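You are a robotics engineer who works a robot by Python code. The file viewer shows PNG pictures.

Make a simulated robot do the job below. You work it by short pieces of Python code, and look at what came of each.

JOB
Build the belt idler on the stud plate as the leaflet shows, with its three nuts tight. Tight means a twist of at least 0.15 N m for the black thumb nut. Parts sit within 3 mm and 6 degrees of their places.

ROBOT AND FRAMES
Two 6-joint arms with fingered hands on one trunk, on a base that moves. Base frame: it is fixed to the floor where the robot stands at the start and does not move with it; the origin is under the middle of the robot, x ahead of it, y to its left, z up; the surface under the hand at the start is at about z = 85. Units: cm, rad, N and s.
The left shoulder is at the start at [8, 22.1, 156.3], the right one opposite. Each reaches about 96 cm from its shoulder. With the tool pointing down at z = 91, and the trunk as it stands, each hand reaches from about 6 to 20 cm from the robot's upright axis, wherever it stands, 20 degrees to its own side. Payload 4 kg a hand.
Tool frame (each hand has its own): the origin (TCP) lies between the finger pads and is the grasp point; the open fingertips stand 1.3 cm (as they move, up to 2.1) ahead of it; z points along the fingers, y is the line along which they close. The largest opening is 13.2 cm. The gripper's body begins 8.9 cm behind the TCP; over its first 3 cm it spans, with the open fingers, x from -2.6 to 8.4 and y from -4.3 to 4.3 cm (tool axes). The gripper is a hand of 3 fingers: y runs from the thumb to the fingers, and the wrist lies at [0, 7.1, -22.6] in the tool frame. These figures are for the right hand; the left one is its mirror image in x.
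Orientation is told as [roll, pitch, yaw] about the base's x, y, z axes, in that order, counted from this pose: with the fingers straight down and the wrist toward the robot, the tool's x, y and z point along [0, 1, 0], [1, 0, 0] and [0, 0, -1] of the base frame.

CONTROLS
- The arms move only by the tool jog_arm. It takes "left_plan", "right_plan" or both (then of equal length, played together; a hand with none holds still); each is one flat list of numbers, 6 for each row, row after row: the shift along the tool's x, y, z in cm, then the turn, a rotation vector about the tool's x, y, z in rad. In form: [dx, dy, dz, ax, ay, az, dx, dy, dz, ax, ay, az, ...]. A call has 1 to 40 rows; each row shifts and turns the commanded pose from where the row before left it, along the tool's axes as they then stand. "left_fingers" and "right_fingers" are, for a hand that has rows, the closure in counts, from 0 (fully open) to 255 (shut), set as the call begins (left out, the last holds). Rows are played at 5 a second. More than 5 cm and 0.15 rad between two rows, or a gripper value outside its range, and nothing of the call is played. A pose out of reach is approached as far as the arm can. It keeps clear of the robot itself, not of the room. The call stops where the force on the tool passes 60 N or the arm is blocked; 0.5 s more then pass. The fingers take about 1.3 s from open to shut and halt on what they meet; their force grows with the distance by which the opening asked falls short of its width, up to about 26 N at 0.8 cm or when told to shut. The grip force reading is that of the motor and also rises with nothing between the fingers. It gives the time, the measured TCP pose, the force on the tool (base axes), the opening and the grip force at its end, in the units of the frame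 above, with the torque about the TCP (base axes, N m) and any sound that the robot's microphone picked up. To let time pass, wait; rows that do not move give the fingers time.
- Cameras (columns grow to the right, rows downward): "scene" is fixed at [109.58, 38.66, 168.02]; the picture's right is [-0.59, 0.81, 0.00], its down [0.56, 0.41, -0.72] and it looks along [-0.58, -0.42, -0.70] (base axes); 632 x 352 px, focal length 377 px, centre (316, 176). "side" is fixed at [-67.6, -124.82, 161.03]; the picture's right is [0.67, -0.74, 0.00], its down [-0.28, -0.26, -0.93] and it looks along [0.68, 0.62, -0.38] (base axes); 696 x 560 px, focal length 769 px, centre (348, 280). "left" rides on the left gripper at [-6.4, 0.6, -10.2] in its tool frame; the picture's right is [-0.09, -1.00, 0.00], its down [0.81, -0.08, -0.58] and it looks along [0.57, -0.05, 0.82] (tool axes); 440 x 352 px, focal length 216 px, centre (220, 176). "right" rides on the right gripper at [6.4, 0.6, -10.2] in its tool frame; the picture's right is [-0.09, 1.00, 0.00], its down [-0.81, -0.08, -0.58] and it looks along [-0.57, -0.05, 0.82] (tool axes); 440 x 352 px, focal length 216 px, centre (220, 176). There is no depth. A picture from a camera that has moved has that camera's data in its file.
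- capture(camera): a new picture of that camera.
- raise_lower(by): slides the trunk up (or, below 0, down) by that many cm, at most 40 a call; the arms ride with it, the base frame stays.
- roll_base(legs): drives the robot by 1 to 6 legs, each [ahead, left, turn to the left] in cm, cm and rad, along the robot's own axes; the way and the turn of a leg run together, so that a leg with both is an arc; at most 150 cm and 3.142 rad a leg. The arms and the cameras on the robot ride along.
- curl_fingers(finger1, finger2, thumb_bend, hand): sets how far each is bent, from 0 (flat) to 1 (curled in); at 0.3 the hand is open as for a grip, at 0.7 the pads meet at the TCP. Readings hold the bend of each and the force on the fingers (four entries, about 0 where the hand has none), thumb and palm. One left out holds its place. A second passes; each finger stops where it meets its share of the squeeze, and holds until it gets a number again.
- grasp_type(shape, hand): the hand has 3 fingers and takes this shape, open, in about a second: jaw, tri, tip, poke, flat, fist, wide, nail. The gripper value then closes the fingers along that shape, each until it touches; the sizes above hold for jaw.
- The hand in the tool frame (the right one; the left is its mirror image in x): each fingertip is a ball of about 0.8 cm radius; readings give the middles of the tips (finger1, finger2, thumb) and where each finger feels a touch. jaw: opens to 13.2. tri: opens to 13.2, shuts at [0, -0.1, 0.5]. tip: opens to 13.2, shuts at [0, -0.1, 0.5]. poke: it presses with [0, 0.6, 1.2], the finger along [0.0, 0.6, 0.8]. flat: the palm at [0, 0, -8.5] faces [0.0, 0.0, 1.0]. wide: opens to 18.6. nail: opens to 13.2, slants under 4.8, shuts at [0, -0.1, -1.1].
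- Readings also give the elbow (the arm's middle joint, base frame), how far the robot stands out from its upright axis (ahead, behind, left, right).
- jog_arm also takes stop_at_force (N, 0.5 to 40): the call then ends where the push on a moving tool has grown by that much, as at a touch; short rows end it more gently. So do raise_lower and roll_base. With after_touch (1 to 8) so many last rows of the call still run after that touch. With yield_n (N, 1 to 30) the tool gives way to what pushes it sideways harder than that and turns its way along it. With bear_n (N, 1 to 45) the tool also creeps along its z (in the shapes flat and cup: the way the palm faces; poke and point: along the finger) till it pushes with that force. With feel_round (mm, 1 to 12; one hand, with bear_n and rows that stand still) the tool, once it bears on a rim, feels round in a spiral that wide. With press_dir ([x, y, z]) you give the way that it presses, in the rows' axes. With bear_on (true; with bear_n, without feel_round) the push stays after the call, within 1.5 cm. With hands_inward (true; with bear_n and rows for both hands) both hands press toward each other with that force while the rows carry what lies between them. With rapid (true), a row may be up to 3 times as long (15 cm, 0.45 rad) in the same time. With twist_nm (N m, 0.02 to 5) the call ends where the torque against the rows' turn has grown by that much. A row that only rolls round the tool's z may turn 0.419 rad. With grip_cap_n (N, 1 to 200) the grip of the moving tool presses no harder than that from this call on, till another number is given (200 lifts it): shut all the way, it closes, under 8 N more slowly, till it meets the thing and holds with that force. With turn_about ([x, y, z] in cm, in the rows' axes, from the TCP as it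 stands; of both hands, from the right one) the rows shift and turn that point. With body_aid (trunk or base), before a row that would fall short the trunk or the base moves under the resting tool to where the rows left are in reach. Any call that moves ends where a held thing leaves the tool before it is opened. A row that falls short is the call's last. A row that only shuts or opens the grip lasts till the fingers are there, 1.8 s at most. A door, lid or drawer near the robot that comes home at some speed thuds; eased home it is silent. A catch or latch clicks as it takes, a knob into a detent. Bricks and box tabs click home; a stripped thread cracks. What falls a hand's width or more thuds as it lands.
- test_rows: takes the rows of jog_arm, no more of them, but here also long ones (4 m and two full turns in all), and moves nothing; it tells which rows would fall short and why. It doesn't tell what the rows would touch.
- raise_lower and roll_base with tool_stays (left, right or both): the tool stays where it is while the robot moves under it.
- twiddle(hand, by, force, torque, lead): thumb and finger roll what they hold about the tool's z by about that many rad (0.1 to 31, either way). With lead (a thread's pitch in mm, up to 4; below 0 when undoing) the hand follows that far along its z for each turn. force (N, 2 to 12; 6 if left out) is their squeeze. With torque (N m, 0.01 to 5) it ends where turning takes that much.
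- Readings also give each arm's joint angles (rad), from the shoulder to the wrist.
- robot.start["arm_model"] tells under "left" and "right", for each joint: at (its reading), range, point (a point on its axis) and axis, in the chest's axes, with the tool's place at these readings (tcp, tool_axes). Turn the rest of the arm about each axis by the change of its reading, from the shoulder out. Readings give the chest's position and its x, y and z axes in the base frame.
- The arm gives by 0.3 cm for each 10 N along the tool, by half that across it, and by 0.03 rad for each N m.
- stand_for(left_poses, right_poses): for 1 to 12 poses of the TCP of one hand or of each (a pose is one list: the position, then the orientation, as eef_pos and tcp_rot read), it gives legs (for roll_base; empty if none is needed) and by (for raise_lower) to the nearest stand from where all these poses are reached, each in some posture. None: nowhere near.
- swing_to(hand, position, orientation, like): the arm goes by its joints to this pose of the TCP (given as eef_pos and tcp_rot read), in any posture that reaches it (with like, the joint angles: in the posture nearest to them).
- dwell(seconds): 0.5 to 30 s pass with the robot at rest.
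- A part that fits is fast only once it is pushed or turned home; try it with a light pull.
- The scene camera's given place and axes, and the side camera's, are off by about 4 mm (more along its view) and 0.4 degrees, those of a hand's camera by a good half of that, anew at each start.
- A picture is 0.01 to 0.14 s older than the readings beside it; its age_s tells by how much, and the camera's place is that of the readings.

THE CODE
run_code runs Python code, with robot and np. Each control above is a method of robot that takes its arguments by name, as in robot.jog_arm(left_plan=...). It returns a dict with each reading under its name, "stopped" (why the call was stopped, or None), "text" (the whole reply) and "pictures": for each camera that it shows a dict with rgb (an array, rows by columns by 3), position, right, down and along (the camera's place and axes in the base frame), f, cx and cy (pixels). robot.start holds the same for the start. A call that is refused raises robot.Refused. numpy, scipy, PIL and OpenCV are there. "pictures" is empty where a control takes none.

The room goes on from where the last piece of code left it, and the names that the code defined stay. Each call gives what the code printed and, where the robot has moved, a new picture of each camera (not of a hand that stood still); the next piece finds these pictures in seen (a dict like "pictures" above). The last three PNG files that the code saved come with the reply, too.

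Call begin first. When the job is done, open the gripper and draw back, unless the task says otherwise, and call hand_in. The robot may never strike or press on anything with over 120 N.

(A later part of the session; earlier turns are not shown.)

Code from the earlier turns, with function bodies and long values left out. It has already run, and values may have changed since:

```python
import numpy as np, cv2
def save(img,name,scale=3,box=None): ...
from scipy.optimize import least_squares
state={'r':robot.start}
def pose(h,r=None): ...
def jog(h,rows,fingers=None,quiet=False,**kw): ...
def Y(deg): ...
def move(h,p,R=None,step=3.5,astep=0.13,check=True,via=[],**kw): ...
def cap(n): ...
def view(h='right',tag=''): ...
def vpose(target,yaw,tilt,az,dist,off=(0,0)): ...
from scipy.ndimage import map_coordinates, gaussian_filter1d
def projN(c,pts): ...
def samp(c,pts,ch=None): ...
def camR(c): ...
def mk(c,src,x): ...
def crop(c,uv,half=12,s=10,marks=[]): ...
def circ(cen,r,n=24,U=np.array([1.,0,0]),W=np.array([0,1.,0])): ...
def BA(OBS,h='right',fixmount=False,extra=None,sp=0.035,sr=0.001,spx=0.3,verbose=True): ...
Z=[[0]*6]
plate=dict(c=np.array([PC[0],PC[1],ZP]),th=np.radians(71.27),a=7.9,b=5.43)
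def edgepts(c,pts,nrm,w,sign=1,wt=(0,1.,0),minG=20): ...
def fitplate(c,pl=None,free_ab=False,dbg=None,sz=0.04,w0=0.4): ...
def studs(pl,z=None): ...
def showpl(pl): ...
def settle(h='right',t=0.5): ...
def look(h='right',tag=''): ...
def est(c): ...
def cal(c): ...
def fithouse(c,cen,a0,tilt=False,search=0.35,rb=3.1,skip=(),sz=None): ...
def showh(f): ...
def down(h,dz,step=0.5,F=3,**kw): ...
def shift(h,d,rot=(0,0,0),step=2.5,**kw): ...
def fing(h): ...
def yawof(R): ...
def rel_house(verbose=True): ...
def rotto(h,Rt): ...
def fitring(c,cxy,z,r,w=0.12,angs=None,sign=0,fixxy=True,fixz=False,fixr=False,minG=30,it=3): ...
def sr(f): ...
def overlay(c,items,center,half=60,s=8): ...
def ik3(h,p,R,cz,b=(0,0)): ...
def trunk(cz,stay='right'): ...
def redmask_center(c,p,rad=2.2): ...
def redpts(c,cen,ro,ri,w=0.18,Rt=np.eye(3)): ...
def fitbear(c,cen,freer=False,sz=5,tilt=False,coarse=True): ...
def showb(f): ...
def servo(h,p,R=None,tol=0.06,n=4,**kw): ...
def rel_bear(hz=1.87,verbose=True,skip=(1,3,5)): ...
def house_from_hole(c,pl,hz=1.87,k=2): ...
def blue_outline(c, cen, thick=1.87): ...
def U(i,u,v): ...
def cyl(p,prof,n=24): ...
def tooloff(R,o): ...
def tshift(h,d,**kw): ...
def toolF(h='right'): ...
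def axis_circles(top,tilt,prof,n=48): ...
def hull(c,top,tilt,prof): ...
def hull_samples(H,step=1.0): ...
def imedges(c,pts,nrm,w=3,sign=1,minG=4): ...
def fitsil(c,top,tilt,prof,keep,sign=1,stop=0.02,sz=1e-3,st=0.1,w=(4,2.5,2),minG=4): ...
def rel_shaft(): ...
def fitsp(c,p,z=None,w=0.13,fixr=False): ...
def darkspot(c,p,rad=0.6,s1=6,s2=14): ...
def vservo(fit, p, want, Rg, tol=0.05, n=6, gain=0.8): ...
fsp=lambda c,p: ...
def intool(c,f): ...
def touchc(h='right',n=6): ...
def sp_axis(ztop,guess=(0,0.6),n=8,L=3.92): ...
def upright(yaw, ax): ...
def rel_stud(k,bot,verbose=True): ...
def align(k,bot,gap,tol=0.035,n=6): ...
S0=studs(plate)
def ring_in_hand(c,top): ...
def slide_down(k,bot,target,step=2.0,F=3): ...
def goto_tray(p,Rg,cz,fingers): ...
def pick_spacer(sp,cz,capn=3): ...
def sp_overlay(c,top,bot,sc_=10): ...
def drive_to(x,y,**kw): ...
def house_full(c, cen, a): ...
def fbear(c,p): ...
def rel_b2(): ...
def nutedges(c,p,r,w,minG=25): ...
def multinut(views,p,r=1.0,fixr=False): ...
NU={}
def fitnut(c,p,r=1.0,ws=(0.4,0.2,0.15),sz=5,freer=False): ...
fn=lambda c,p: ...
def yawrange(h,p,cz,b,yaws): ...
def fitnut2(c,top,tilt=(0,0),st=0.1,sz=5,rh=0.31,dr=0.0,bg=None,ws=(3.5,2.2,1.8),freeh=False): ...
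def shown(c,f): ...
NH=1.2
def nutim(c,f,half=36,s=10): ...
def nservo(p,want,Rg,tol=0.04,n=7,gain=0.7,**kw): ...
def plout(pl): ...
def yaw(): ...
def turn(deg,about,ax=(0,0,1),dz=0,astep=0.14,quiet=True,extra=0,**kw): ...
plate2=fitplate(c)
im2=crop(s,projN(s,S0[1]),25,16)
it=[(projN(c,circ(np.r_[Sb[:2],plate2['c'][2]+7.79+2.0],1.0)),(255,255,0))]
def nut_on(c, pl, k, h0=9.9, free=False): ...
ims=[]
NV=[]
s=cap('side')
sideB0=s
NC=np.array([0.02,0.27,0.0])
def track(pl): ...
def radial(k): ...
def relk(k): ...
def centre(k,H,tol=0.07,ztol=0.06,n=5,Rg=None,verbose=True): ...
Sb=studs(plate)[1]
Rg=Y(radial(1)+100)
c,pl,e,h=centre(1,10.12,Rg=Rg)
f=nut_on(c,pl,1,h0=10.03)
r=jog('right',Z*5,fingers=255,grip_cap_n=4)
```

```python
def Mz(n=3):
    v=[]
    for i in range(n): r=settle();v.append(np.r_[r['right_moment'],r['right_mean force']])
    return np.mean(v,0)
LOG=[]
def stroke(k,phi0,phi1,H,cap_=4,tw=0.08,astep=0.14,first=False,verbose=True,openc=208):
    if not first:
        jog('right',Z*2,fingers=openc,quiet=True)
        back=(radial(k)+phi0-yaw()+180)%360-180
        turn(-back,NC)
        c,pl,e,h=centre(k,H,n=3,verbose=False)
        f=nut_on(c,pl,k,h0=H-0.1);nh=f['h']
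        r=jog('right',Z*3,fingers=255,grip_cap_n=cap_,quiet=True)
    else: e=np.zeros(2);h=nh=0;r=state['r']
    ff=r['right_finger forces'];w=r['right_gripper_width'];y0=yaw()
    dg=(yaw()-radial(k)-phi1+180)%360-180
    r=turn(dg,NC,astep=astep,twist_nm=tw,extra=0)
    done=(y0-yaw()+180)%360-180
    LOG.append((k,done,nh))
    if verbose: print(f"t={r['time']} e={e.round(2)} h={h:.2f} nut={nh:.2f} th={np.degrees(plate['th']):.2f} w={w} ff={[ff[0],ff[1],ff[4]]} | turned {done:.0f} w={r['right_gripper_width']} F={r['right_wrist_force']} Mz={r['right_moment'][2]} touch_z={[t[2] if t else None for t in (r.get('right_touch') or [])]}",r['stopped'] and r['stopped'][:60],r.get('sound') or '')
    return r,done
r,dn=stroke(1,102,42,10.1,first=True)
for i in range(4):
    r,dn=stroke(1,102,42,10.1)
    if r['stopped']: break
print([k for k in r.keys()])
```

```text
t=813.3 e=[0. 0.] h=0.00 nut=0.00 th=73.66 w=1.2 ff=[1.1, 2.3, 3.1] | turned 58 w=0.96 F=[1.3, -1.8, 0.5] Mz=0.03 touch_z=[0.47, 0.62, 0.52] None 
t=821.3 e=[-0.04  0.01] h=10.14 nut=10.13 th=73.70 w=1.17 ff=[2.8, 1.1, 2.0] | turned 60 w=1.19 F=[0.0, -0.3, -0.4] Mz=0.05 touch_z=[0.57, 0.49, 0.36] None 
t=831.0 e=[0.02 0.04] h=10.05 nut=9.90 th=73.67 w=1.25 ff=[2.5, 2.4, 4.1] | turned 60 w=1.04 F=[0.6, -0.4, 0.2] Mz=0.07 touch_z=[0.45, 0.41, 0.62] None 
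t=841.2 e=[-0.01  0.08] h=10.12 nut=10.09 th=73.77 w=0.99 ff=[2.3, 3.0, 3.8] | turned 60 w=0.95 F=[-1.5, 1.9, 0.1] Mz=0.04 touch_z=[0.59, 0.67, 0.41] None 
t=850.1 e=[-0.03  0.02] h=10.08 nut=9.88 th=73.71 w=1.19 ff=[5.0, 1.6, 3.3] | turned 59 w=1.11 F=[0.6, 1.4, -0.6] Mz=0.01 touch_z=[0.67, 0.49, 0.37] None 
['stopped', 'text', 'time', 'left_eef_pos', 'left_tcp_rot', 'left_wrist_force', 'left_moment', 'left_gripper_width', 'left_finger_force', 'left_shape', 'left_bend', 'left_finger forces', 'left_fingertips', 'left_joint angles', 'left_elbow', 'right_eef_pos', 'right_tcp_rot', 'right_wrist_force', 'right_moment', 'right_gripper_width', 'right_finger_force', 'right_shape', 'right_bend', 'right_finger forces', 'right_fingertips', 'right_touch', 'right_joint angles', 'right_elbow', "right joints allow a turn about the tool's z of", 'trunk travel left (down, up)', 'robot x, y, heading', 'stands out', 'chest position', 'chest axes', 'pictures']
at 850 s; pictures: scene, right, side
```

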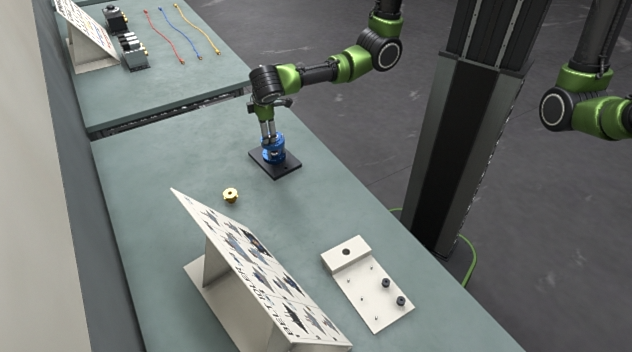

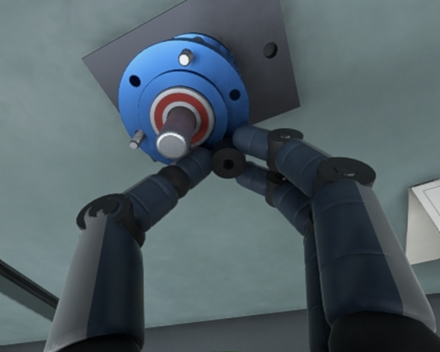

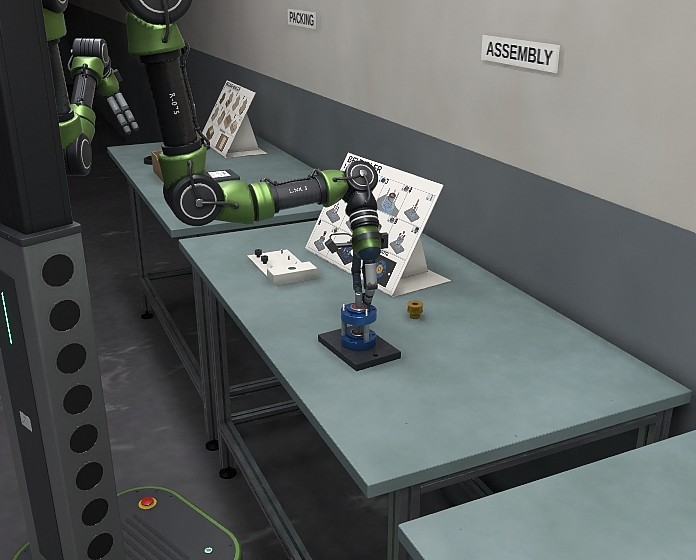

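```python
print(Mz(3).round(3))
r=shift('right',[0,0,0.3],step=0.05,stop_at_force=2.0);print(Mz(2).round(3));fing('right')
c,pl,e,h=relk(1);print(e,h,np.degrees(pl['th']))
jog('right',Z*3,fingers=190,quiet=True)
p0=pose('right')[0]
shift('right',[0,0,3.0],step=0.6,quiet=True,stop_at_force=4)
move('right',np.r_[Sb[:2]+[3.0,0],99.8],Y(90),quiet=True,stop_at_force=4)
c=look();pl=fitplate(c);print(showpl(pl))
for fr in (False,True):
    f=nut_on(c,pl,1,free=fr);print('   h',round(f['h'],3),f['off'].round(3),f['n'],round(f['res'],2))
im1=nutim(c,f,30,12)
move('right',np.r_[Sb[:2]+[-3.5,0],101],Y(90),quiet=True,stop_at_force=4)
c=look();pl=fitplate(c);print(showpl(pl))
for fr in (False,True):
    f=nut_on(c,pl,1,free=fr);print('   h',round(f['h'],3),f['off'].round(3),f['n'],round(f['res'],2))
s=cap('side')
save(np.hstack([crop(sideB0,projN(s,S0[1]),18,20),crop(s,projN(s,S0[1]),18,20),im1]),'a.png',1)
```

```text
[ 0.02  0.02  0.03  0.04  2.63 -0.05]
t=853.5 right pos [ 45.4  -26.58  96.65] rot [-0.007, 0.001, 0.978] F [1.9, 0.0, -0.6] M [-0.02, -0.02, 0.05] w 0.89 gf 2.7 stopped: stopped in row 6 (right hand): the force on the tool changed by as much as was asked; the commanded pose now lies on the row's line, as far along as the tool got
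[ 0.01  0.01  0.01  0.32  0.79 -0.1 ]
  tips [[1.26, 1.47, 0.57], [-1.2, 1.43, 0.56], [0.01, -1.44, 0.49]] ff [3.0, 1.9, 0.1, 0.0, 2.5, 0.1] touch [[0.81, 0.9, 0.68], [-0.61, 1.03, 0.44], [0.1, -0.79, 0.41]]
[-0.07  0.01] 10.136373240522644 73.6660959405202
c=[42.554, -27.169, 86.556] th=73.54 a=7.945 b=5.460 n=[42, 29, 0, 41] res=0.012
   h 9.806 [0.07 0.  ] (97, 24) 0.3
   h 9.813 [0.07 0.01] (97, 24) 0.3
c=[42.559, -27.176, 86.526] th=73.60 a=7.945 b=5.460 n=[33, 52, 73, 24] res=0.008
   h 10.034 [0.   0.04] (59, 30) 0.86
   h 9.641 [0.29 0.01] (56, 30) 0.2
at 865 s; pictures: scene, right, side
```

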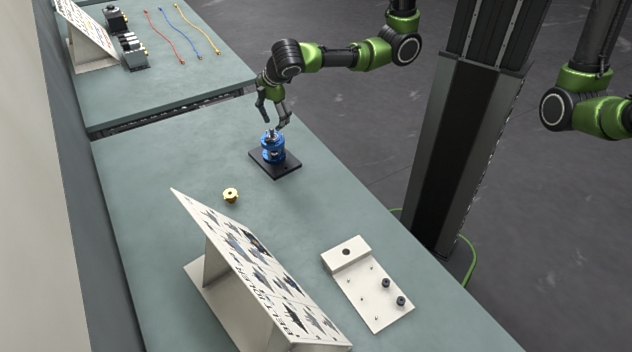

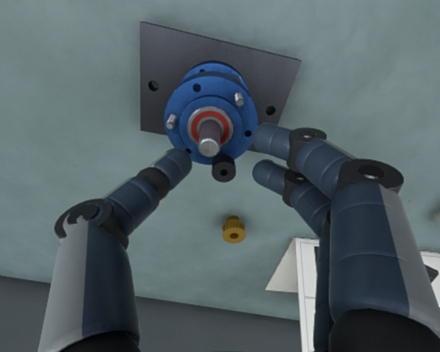

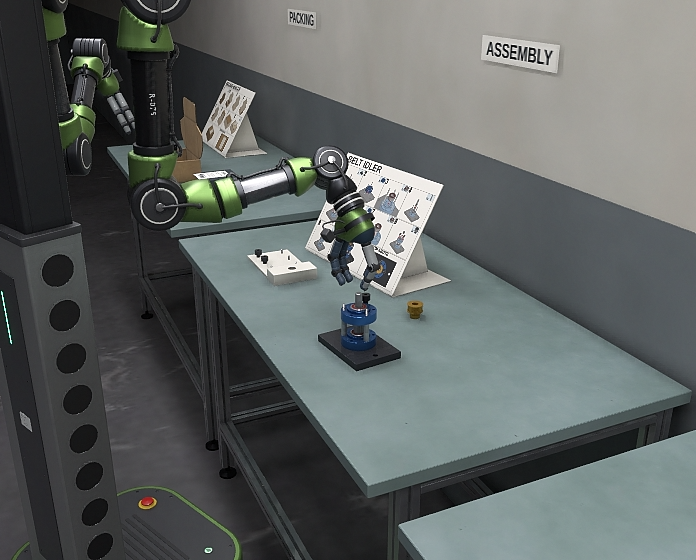

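```python
def approach(k,phi0,H,openc=208):
    Sk=studs(plate)[k];Rg=Y(radial(k)+phi0)
    move('right',np.r_[Sk[:2],100.5]-Rg@NC,Rg,fingers=openc,quiet=True)
    centre(k,12.0,tol=0.1,ztol=0.2,Rg=Rg,verbose=False)
    c,pl,e,h=centre(k,H,Rg=Rg,verbose=False);print('approach e',e.round(2),'h',round(h,2),'yaw',round(yaw(),1));return c,pl
def rundown(k,phi0,phi1,H,n,tw=0.07,cap_=4):
    th0=plate['th']
    for i in range(n):
        r,dn=stroke(k,phi0,phi1,H,cap_=cap_,tw=tw)
        if r['stopped']: break
        if abs(np.degrees(plate['th']-th0))>1.0: print('plate turned');break
    print('Mz',Mz(3).round(3));c,pl,e,h=relk(k);print('plate',showpl(pl),'total turned',sum(x[1] for x in LOG if x[0]==k))
approach(1,102,10.08)
rundown(1,102,42,10.06,8)
```

```text
approach e [-0.05  0.01] h 10.13 yaw 115.6
t=878.5 e=[ 0.   -0.01] h=10.09 nut=9.87 th=73.61 w=1.25 ff=[1.9, 1.6, 3.2] | turned 60 w=1.17 F=[-0.3, -1.1, -0.8] Mz=0.03 touch_z=[0.56, 0.51, 0.34] None 
t=887.0 e=[-0.02 -0.04] h=10.12 nut=10.03 th=73.58 w=1.19 ff=[3.1, 1.8, 4.5] | turned 59 w=1.1 F=[0.9, 1.5, 1.8] Mz=0.03 touch_z=[0.47, 0.5, 0.44] None 
t=894.8 e=[-0.03  0.06] h=10.10 nut=9.82 th=73.56 w=1.15 ff=[2.1, 1.9, 1.9] | turned 60 w=1.23 F=[-0.4, 1.9, 0.8] Mz=0.05 touch_z=[0.49, 0.6, 0.46] None 
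t=903.3 e=[0.06 0.03] h=10.08 nut=9.83 th=73.51 w=1.07 ff=[5.5, 1.3, 4.6] | turned 59 w=1.07 F=[-1.7, 0.7, 1.0] Mz=0.02 touch_z=[0.7, 0.49, 0.4] None 
t=911.4 e=[-0.04 -0.02] h=10.05 nut=9.80 th=73.63 w=0.93 ff=[4.6, 1.7, 4.8] | turned 60 w=0.93 F=[2.4, -0.6, 0.7] Mz=0.02 touch_z=[0.47, 0.47, 0.53] None 
t=920.7 e=[ 0.04 -0.03] h=10.09 nut=9.99 th=73.55 w=0.84 ff=[4.7, 1.8, 4.2] | turned 59 w=0.7 F=[2.3, -1.8, 1.2] Mz=0.02 touch_z=[0.63, 0.63, 0.51] None 
t=929.7 e=[-0.01  0.03] h=10.09 nut=9.94 th=73.61 w=1.34 ff=[2.5, 1.7, 2.2] | turned 60 w=1.26 F=[-0.8, 1.5, -0.1] Mz=0.03 touch_z=[0.53, 0.54, 0.4] None 
t=938.1 e=[ 0.03 -0.04] h=10.04 nut=9.96 th=73.76 w=1.17 ff=[3.9, 2.1, 3.6] | turned 60 w=1.23 F=[2.1, -0.9, 0.0] Mz=0.03 touch_z=[0.6, 0.46, 0.36] None 
Mz [ 0.   -0.02  0.02  1.57 -0.45 -0.07]
plate c=[42.459, -27.055, 86.555] th=73.66 a=7.945 b=5.460 n=[40, 18, 40, 20] res=0.005 total turned 773.7795023241766
at 940 s; pictures: scene, right, side
```

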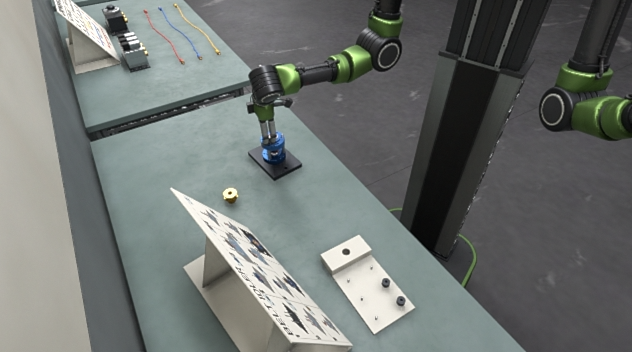

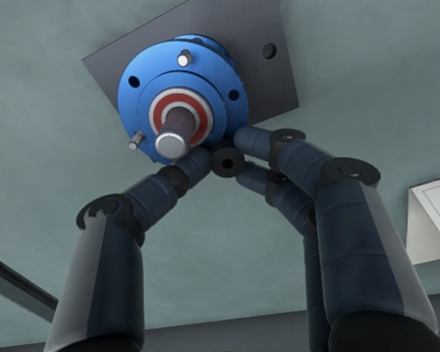

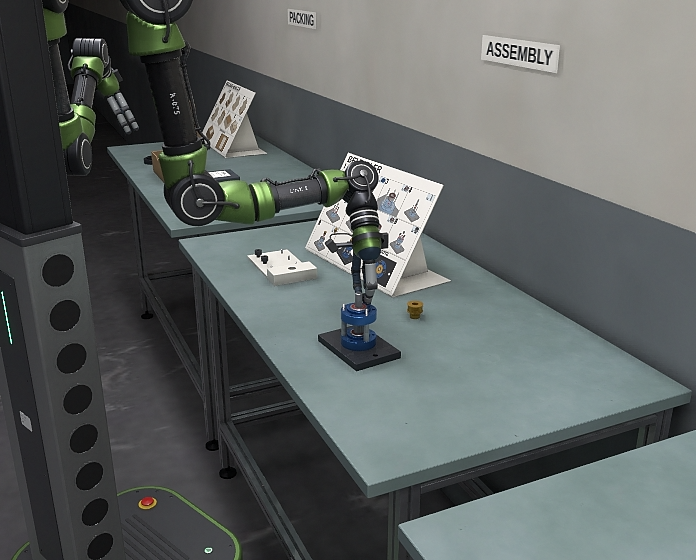

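```python
def inspectB():
    jog('right',Z*3,fingers=190,quiet=True)
    shift('right',[0,0,3.0],step=0.6,quiet=True,stop_at_force=4)
    move('right',np.r_[Sb[:2]+[3.0,0],99.8],Y(90),quiet=True,stop_at_force=4)
    c=look();pl=fitplate(c);print(showpl(pl))
    for fr in (False,True):
        f=nut_on(c,pl,1,free=fr);print('   h',round(f['h'],3),f['off'].round(3),f['n'],round(f['res'],2))
    im1=nutim(c,f,30,9)
    move('right',np.r_[Sb[:2]+[-3.5,0],101],Y(90),quiet=True,stop_at_force=4)
    c=look();pl=fitplate(c);print(showpl(pl))
    for fr in (False,True):
        f=nut_on(c,pl,1,free=fr);print('   h',round(f['h'],3),f['off'].round(3),f['n'],round(f['res'],2))
    s=cap('side')
    save(np.hstack([crop(sideB0,projN(s,S0[1]),18,15),crop(s,projN(s,S0[1]),18,15),im1]),'a.png',1)
    return s
sideB1=s;sideB2=inspectB()
```

```text
c=[42.48, -27.148, 86.541] th=73.56 a=7.945 b=5.460 n=[44, 28, 0, 43] res=0.010
   h 9.683 [ 0.06 -0.02] (96, 23) 0.35
   h 9.677 [ 0.06 -0.02] (96, 23) 0.33
c=[42.476, -27.122, 86.574] th=73.62 a=7.945 b=5.460 n=[32, 52, 68, 21] res=0.010
   h 9.936 [0.   0.03] (60, 30) 0.88
   h 9.522 [0.29 0.02] (57, 30) 0.28
at 950 s; pictures: scene, right, side, a.png
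```

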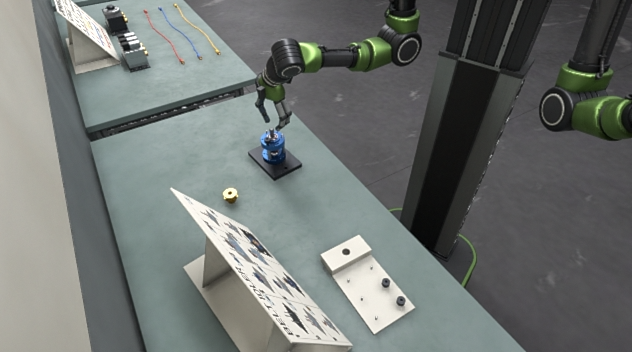

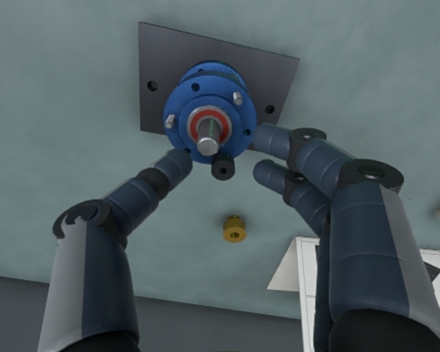

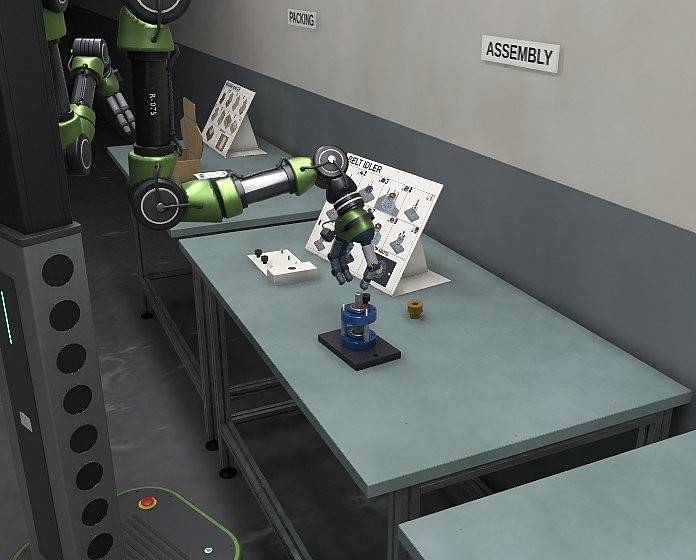

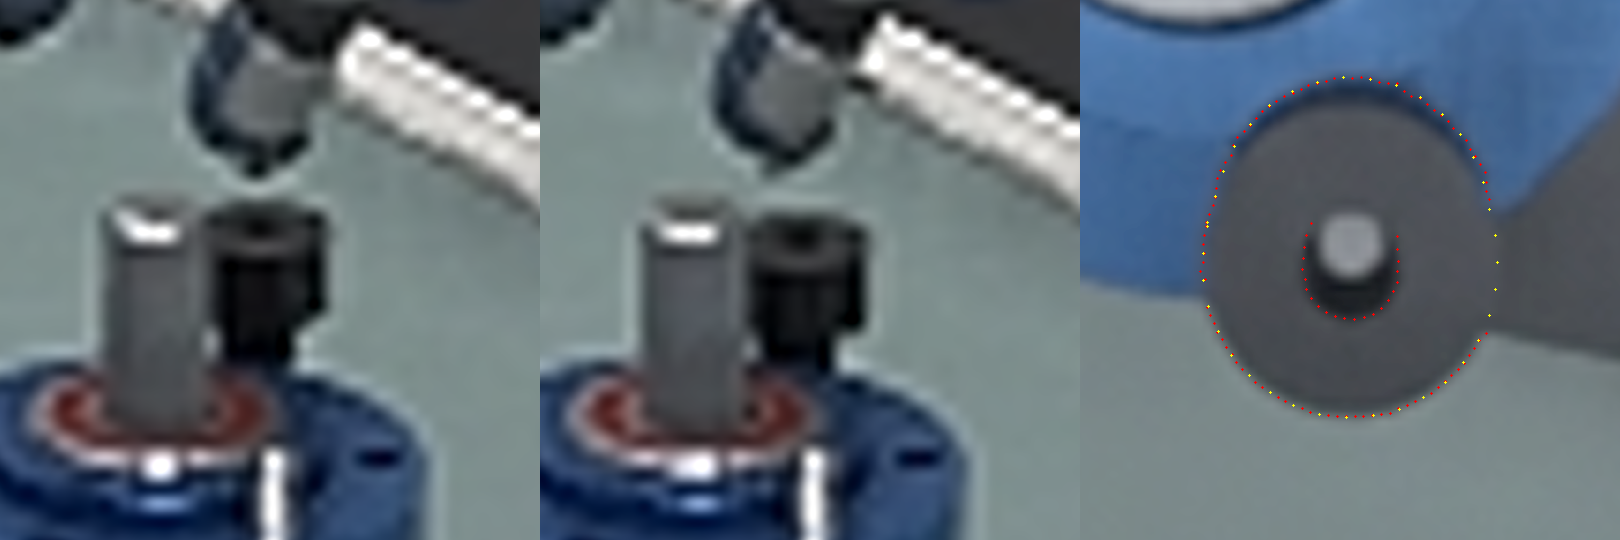

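```python
approach(1,102,10.05)
rundown(1,102,42,10.02,7)
```

```text
approach e [ 0.05 -0.04] h 10.1 yaw 115.8
t=961.8 e=[0.03 0.  ] h=10.05 nut=9.75 th=73.60 w=1.11 ff=[4.4, 2.3, 4.3] | turned 60 w=0.99 F=[0.5, -1.6, -0.4] Mz=0.05 touch_z=[0.64, 0.55, 0.38] None 
t=970.2 e=[-0.01 -0.  ] h=10.03 nut=9.93 th=73.74 w=0.96 ff=[4.1, 1.8, 4.3] | turned 59 w=0.93 F=[0.9, 1.4, 0.2] Mz=0.02 touch_z=[0.57, 0.59, 0.46] None 
t=977.6 e=[-0.04  0.02] h=10.04 nut=9.90 th=73.62 w=1.28 ff=[1.9, 1.7, 2.8] | turned 59 w=1.35 F=[1.3, -1.0, -0.1] Mz=0.05 touch_z=[0.48, 0.47, 0.33] None 
t=985.1 e=[-0.03  0.03] h=9.99 nut=9.89 th=73.64 w=1.16 ff=[4.4, 1.7, 4.4] | turned 59 w=1.07 F=[-1.0, 0.0, -0.5] Mz=0.04 touch_z=[0.49, 0.55, 0.54] None 
t=993.8 e=[-0.02 -0.06] h=9.98 nut=9.88 th=73.61 w=1.27 ff=[4.2, 1.9, 3.5] | turned 59 w=1.2 F=[2.6, 0.2, 0.3] Mz=0.01 touch_z=[0.51, 0.54, 0.49] None 
t=1002.7 e=[-0.01 -0.03] h=10.05 nut=9.83 th=73.73 w=1.08 ff=[4.1, 1.5, 4.2] | turned 59 w=0.92 F=[1.5, -1.8, 1.9] Mz=0.03 touch_z=[0.58, 0.45, 0.76] None 
t=1013.7 e=[0.02 0.11] h=10.13 nut=9.86 th=73.69 w=1.06 ff=[2.1, 2.6, 3.5] | turned 59 w=1.01 F=[-1.0, -0.1, 1.1] Mz=-0.01 touch_z=[0.5, 0.63, 0.48] None 
Mz [-0.01 -0.    0.01 -1.11  0.85  1.13]
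plate c=[42.525, -27.057, 86.552] th=73.66 a=7.945 b=5.460 n=[40, 19, 34, 20] res=0.007 total turned 1188.257171321814
at 1016 s; pictures: scene, right, side
```

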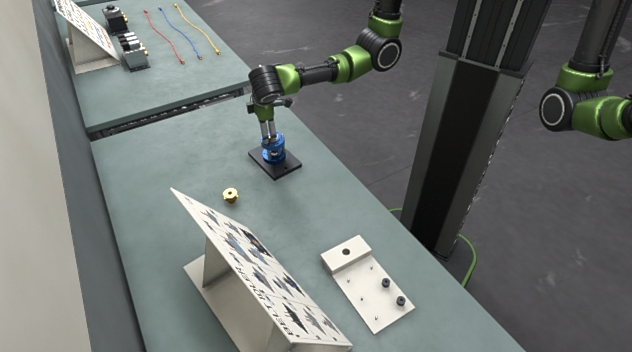

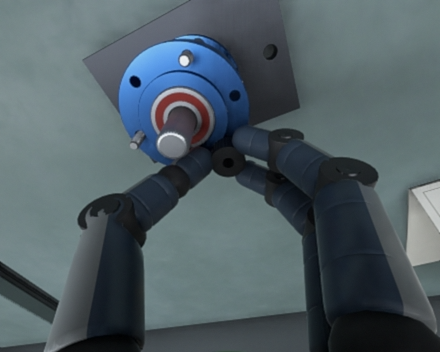

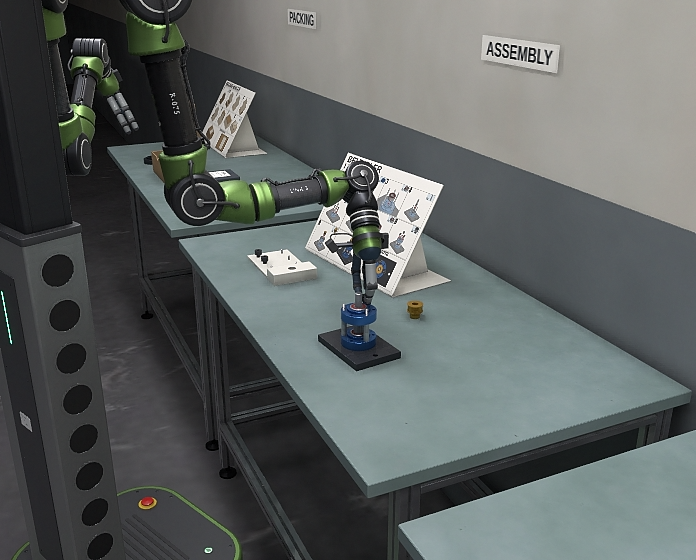

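```python
sideB3=inspectB()
```

```text
c=[42.549, -27.117, 86.618] th=73.75 a=7.945 b=5.460 n=[42, 29, 0, 43] res=0.011
   h 9.555 [0.06 0.  ] (97, 24) 0.43
   h 9.561 [0.06 0.  ] (96, 24) 0.42
c=[42.531, -27.106, 86.52] th=73.59 a=7.945 b=5.460 n=[31, 52, 71, 23] res=0.009
   h 9.841 [ 0. -0.] (59, 30) 0.97
   h 9.362 [ 0.35 -0.02] (57, 30) 0.34
at 1025 s; pictures: scene, right, side, a.png
```

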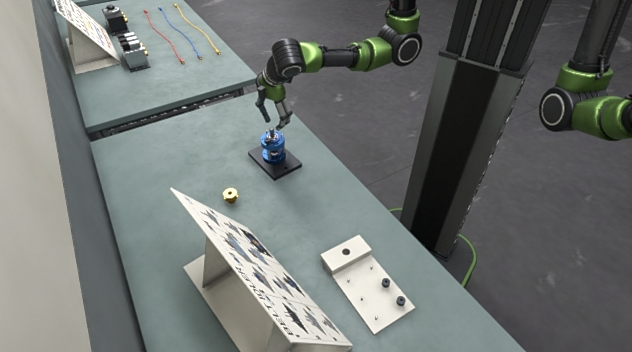

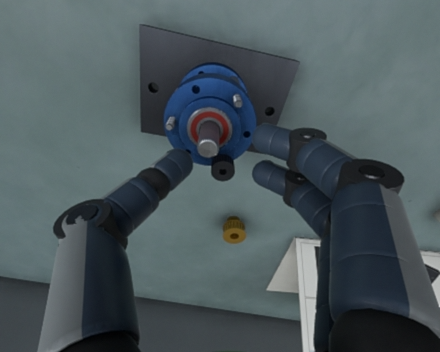

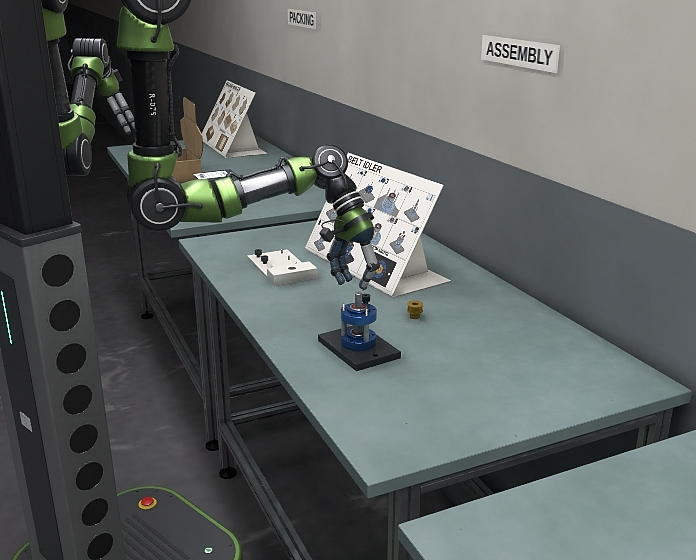

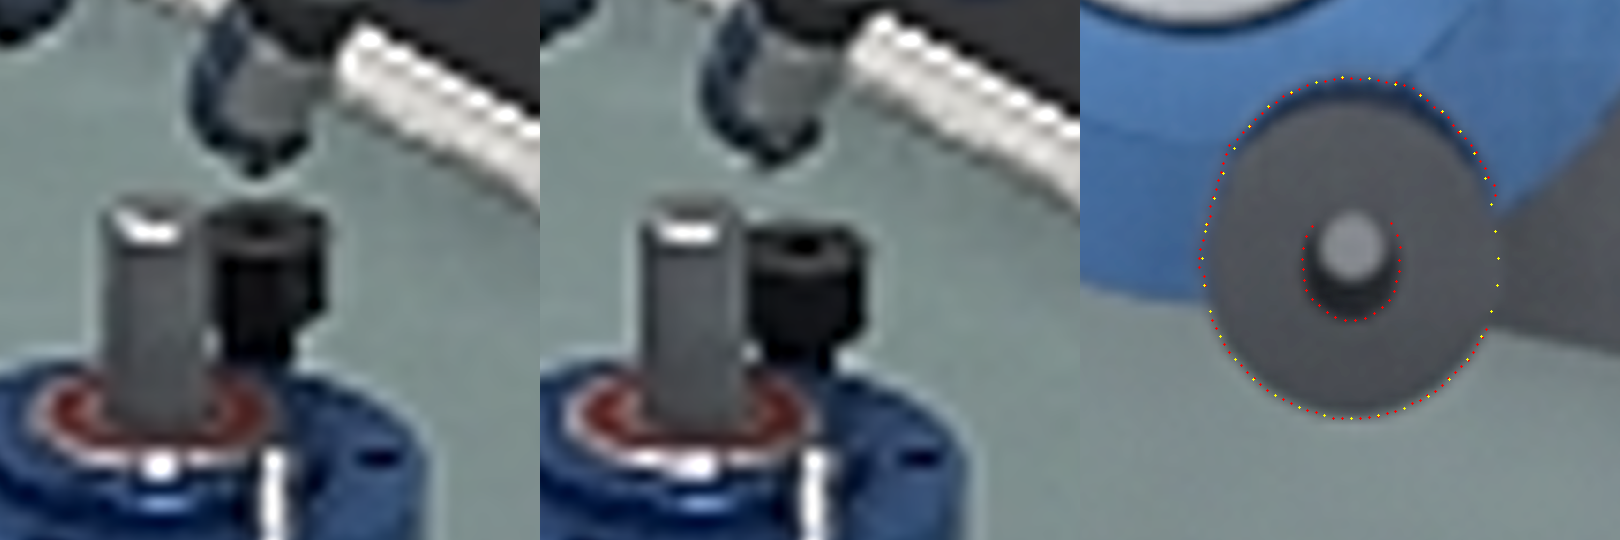

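```python
approach(1,102,10.03)
rundown(1,102,42,10.0,6)
```

```text
approach e [0.01 0.05] h 9.98 yaw 115.9
t=1038.5 e=[0.07 0.01] h=10.04 nut=9.63 th=73.58 w=1.24 ff=[2.0, 1.8, 3.5] | turned 59 w=1.0 F=[0.7, 0.8, 0.5] Mz=0.04 touch_z=[0.65, 0.52, 0.59] None 
t=1046.5 e=[-0.   -0.04] h=10.00 nut=9.63 th=73.66 w=1.2 ff=[3.6, 1.3, 3.6] | turned 60 w=1.21 F=[0.8, 1.9, -0.6] Mz=0.03 touch_z=[0.49, 0.48, 0.48] None 
t=1054.2 e=[0.04 0.02] h=10.05 nut=9.60 th=73.69 w=1.14 ff=[4.3, 2.0, 3.2] | turned 60 w=1.1 F=[1.7, -0.5, 1.7] Mz=0.03 touch_z=[0.61, 0.59, 0.53] None 
t=1063.4 e=[0.04 0.01] h=9.95 nut=9.61 th=73.67 w=0.93 ff=[5.4, 1.7, 4.1] | turned 60 w=0.89 F=[1.3, -1.2, -0.2] Mz=0.02 touch_z=[0.51, 0.54, 0.8] None 
t=1073.6 e=[0.03 0.04] h=10.00 nut=9.79 th=73.73 w=1.21 ff=[3.8, 1.9, 4.4] | turned 59 w=0.92 F=[1.3, -0.7, -0.3] Mz=0.04 touch_z=[0.49, 0.45, 0.38] None 
t=1083.4 e=[0.01 0.01] h=10.04 nut=9.54 th=73.55 w=0.83 ff=[4.3, 2.0, 3.4] | turned 60 w=0.72 F=[1.0, 1.6, 2.3] Mz=0.09 touch_z=[0.57, 0.42, 0.6] None 
Mz [0.01 0.02 0.03 0.31 1.27 1.54]
plate c=[42.569, -27.089, 86.466] th=73.66 a=7.945 b=5.460 n=[40, 19, 34, 20] res=0.005 total turned 1546.5276806171178
at 1085 s; pictures: scene, right, side
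```

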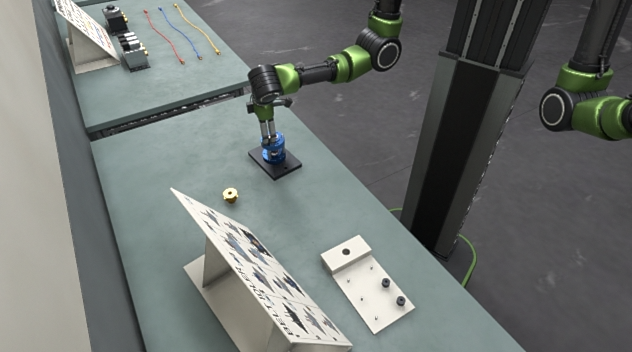

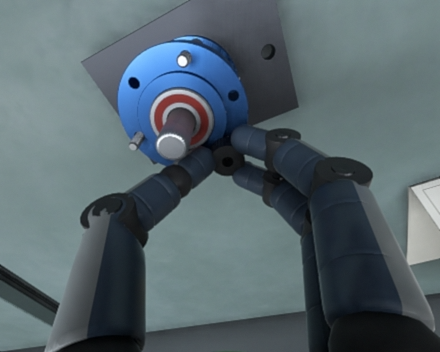

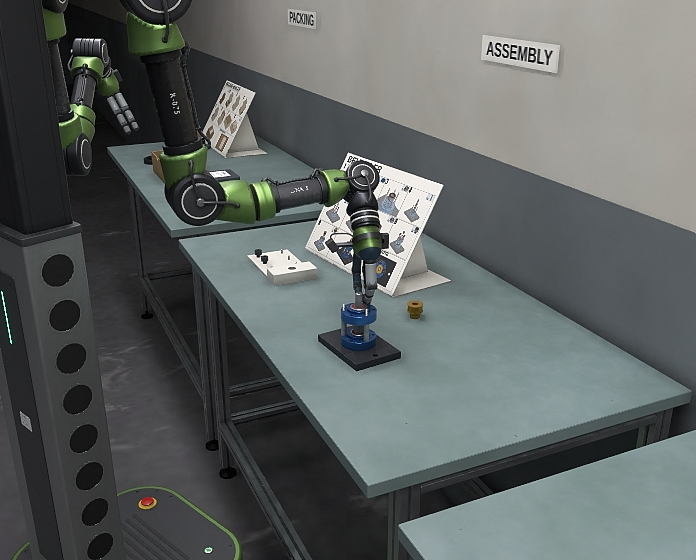

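```python
fing('right');sideB4=inspectB()
Sb=studs(plate)[1]
move('right',np.r_[Sb[:2]+[7,8],101],Y(50),quiet=True,stop_at_force=4)
move('right',np.r_[Sb[:2]+[7.5,8],94.5],Y(50),quiet=True,stop_at_force=4)
c=look();pl=fitplate(c);print(pl and showpl(pl));pl=pl or plate;cob=c
Sk=studs(pl)[1];z0=pl['c'][2]
it=[(projN(c,circ(np.r_[Sk[:2],z0+7.79],0.55)),(255,255,0))]
im=crop(c,projN(c,np.r_[Sk[:2],z0+8.6]),35,12)
im2=crop(c,projN(c,np.r_[Sk[:2],z0+8.6]),35,12,it)
save((255*(np.hstack([im,im2])/255.)**0.6).astype(np.uint8),'b.png',1)
```

```text
tips [[1.16, 1.32, 0.6], [-1.27, 1.23, 0.47], [-0.01, -1.33, 0.39]] ff [4.0, 2.8, 0.0, 0.0, 4.5, 0.1] touch [[0.73, 0.93, 0.6], [-0.78, 0.78, 0.54], [-0.01, -0.77, 0.46]]
c=[42.601, -27.161, 86.618] th=73.66 a=7.945 b=5.460 n=[40, 27, 0, 43] res=0.013
   h 9.487 [0.06 0.02] (95, 25) 0.34
   h 9.487 [0.06 0.02] (95, 25) 0.32
c=[42.49, -27.043, 86.492] th=73.69 a=7.945 b=5.460 n=[33, 52, 68, 21] res=0.009
   h 9.759 [ 0. -0.] (58, 30) 0.9
   h 9.338 [ 0.3  -0.02] (57, 30) 0.29
c=[42.589, -27.009, 86.505] th=73.61 a=7.945 b=5.460 n=[40, 2, 4, 76] res=0.004
at 1105 s; pictures: scene, right, side, a.png, b.png
```

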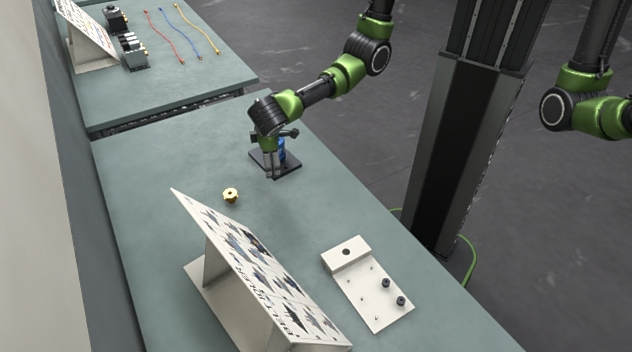

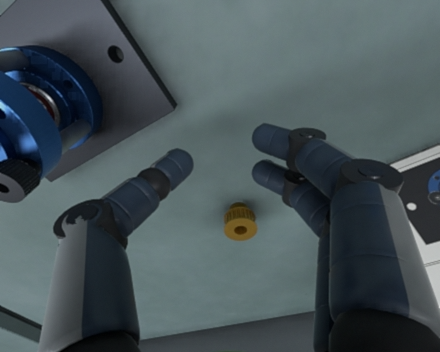

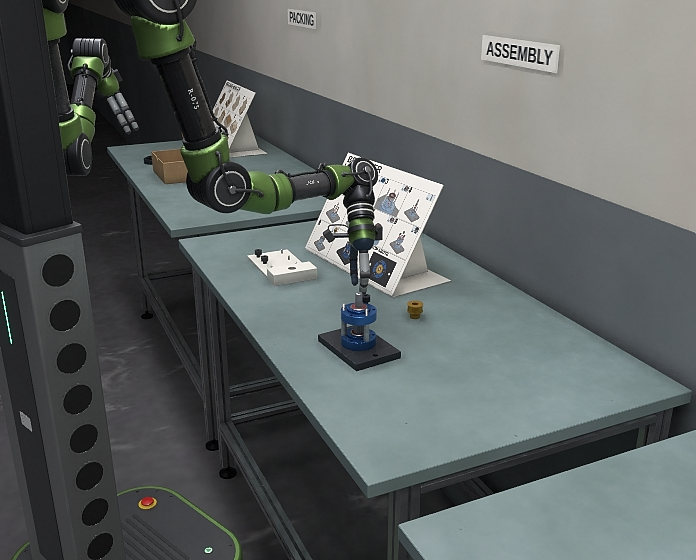

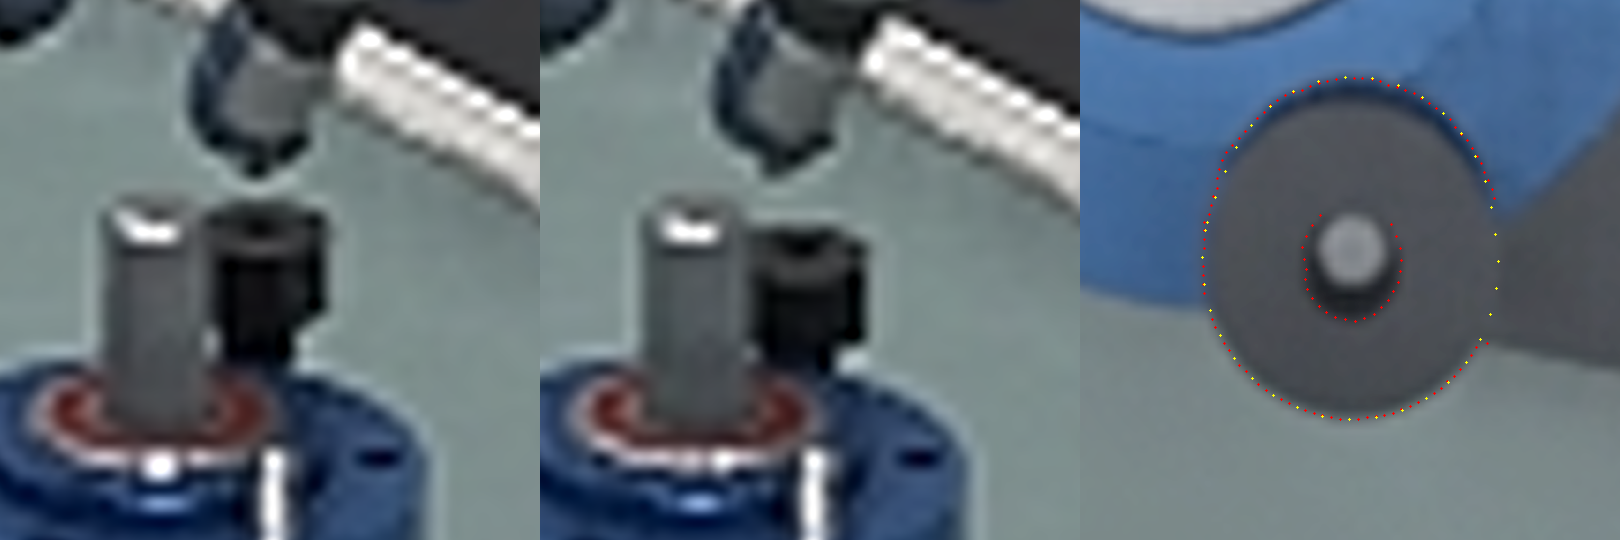

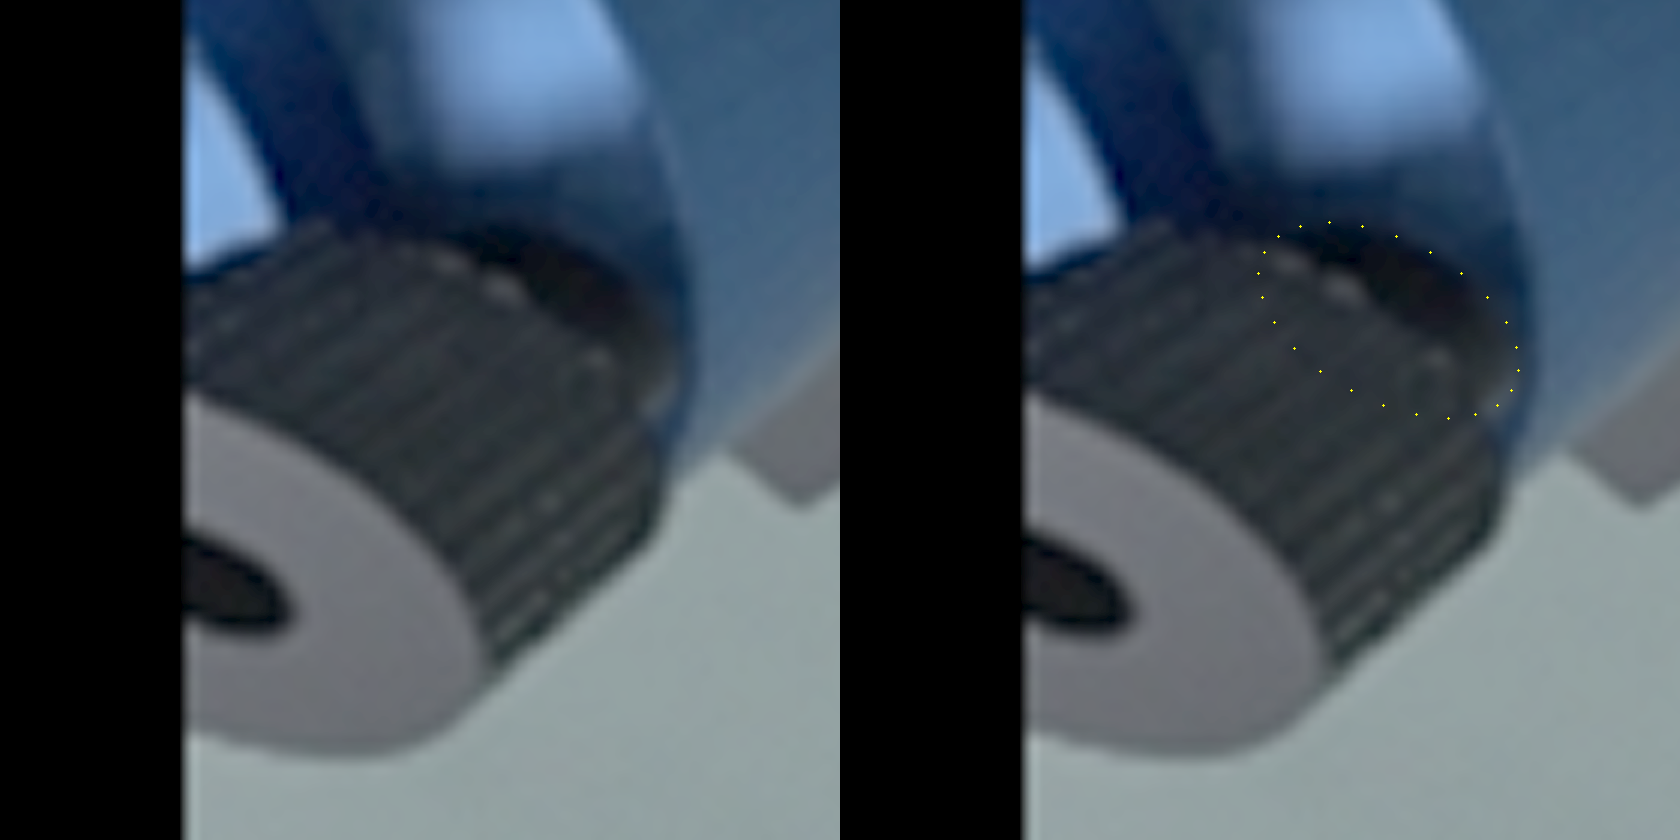

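```python
def to_tray_nut(key,yw=150):
    Rg=Y(yw);n_=NU[key][:3]
    move('right',[60,8,101],Y(140),via=[([52,-14,104],Y(105))],quiet=True)
    trunk(148)
    move('right',np.r_[n_[:2],90.5]-Rg@np.array([0,0.28,0]),Rg,via=[([n_[0]-1,n_[1]-2,96],Rg)],fingers=195,quiet=True)
    c,f=nservo(n_,[0.0,0.28,1.3],Rg,tol=0.07,n=4)
    c,f=nservo(f['c'],[0.0,0.29,-0.08],Rg,tol=0.04,n=8)
    print(shown(c,f));return c,f
shift('right',[0,0,9],quiet=True)
c,f=to_tray_nut('n2')
r=jog('right',Z*8,fingers=255,grip_cap_n=6);fing('right')
c=look();f=fitnut2(c,f['c']);print(shown(c,f))
save(nutim(c,f,50,8),'a.png',1)
```

```text
chest [6.56, 17.79, 148.35] elbow [24.23, 0.0, 112.14] stopped None
  ns [0.12 0.27 3.04] 104 pe [62.46 24.8  90.49]
  ns [0.03 0.26 1.36] 114 pe [62.41 24.79 89.07]
  ns [0.03 0.27 1.35] 113 pe [62.41 24.77 89.06]
  ns [-0.03  0.29 -0.11] 114 pe [62.4  24.66 87.45]
nut [62.16 24.83 87.56] intool [-0.03  0.29 -0.11] axis(tool) [ 0.01 -0.    1.  ] tilt [-0.5  0.2] rh 0.316 n 119/30 inl 114 res 0.07
t=1121.0 right pos [62.4  24.67 87.44] rot [-0.001, 0.0, 2.614] F [-1.2, 1.0, 0.3] M [0.03, -0.01, 0.04] w 1.26 gf 4.2 stopped: None
  tips [[1.21, 1.42, 0.52], [-1.13, 1.32, 0.48], [-0.01, -1.63, 0.26]] ff [2.5, 2.3, 0.0, 0.1, 2.7, 0.0] touch [[0.68, 1.05, 0.56], [-0.7, 0.93, 0.45], [-0.09, -0.78, 0.38]]
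nut [62.23 24.81 87.59] intool [-0.06  0.2  -0.14] axis(tool) [ 0.01 -0.01  1.  ] tilt [-0.9 -0. ] rh 0.313 n 66/30 inl 56 res 0.08
at 1122 s; pictures: scene, right, left, side, a.png
```

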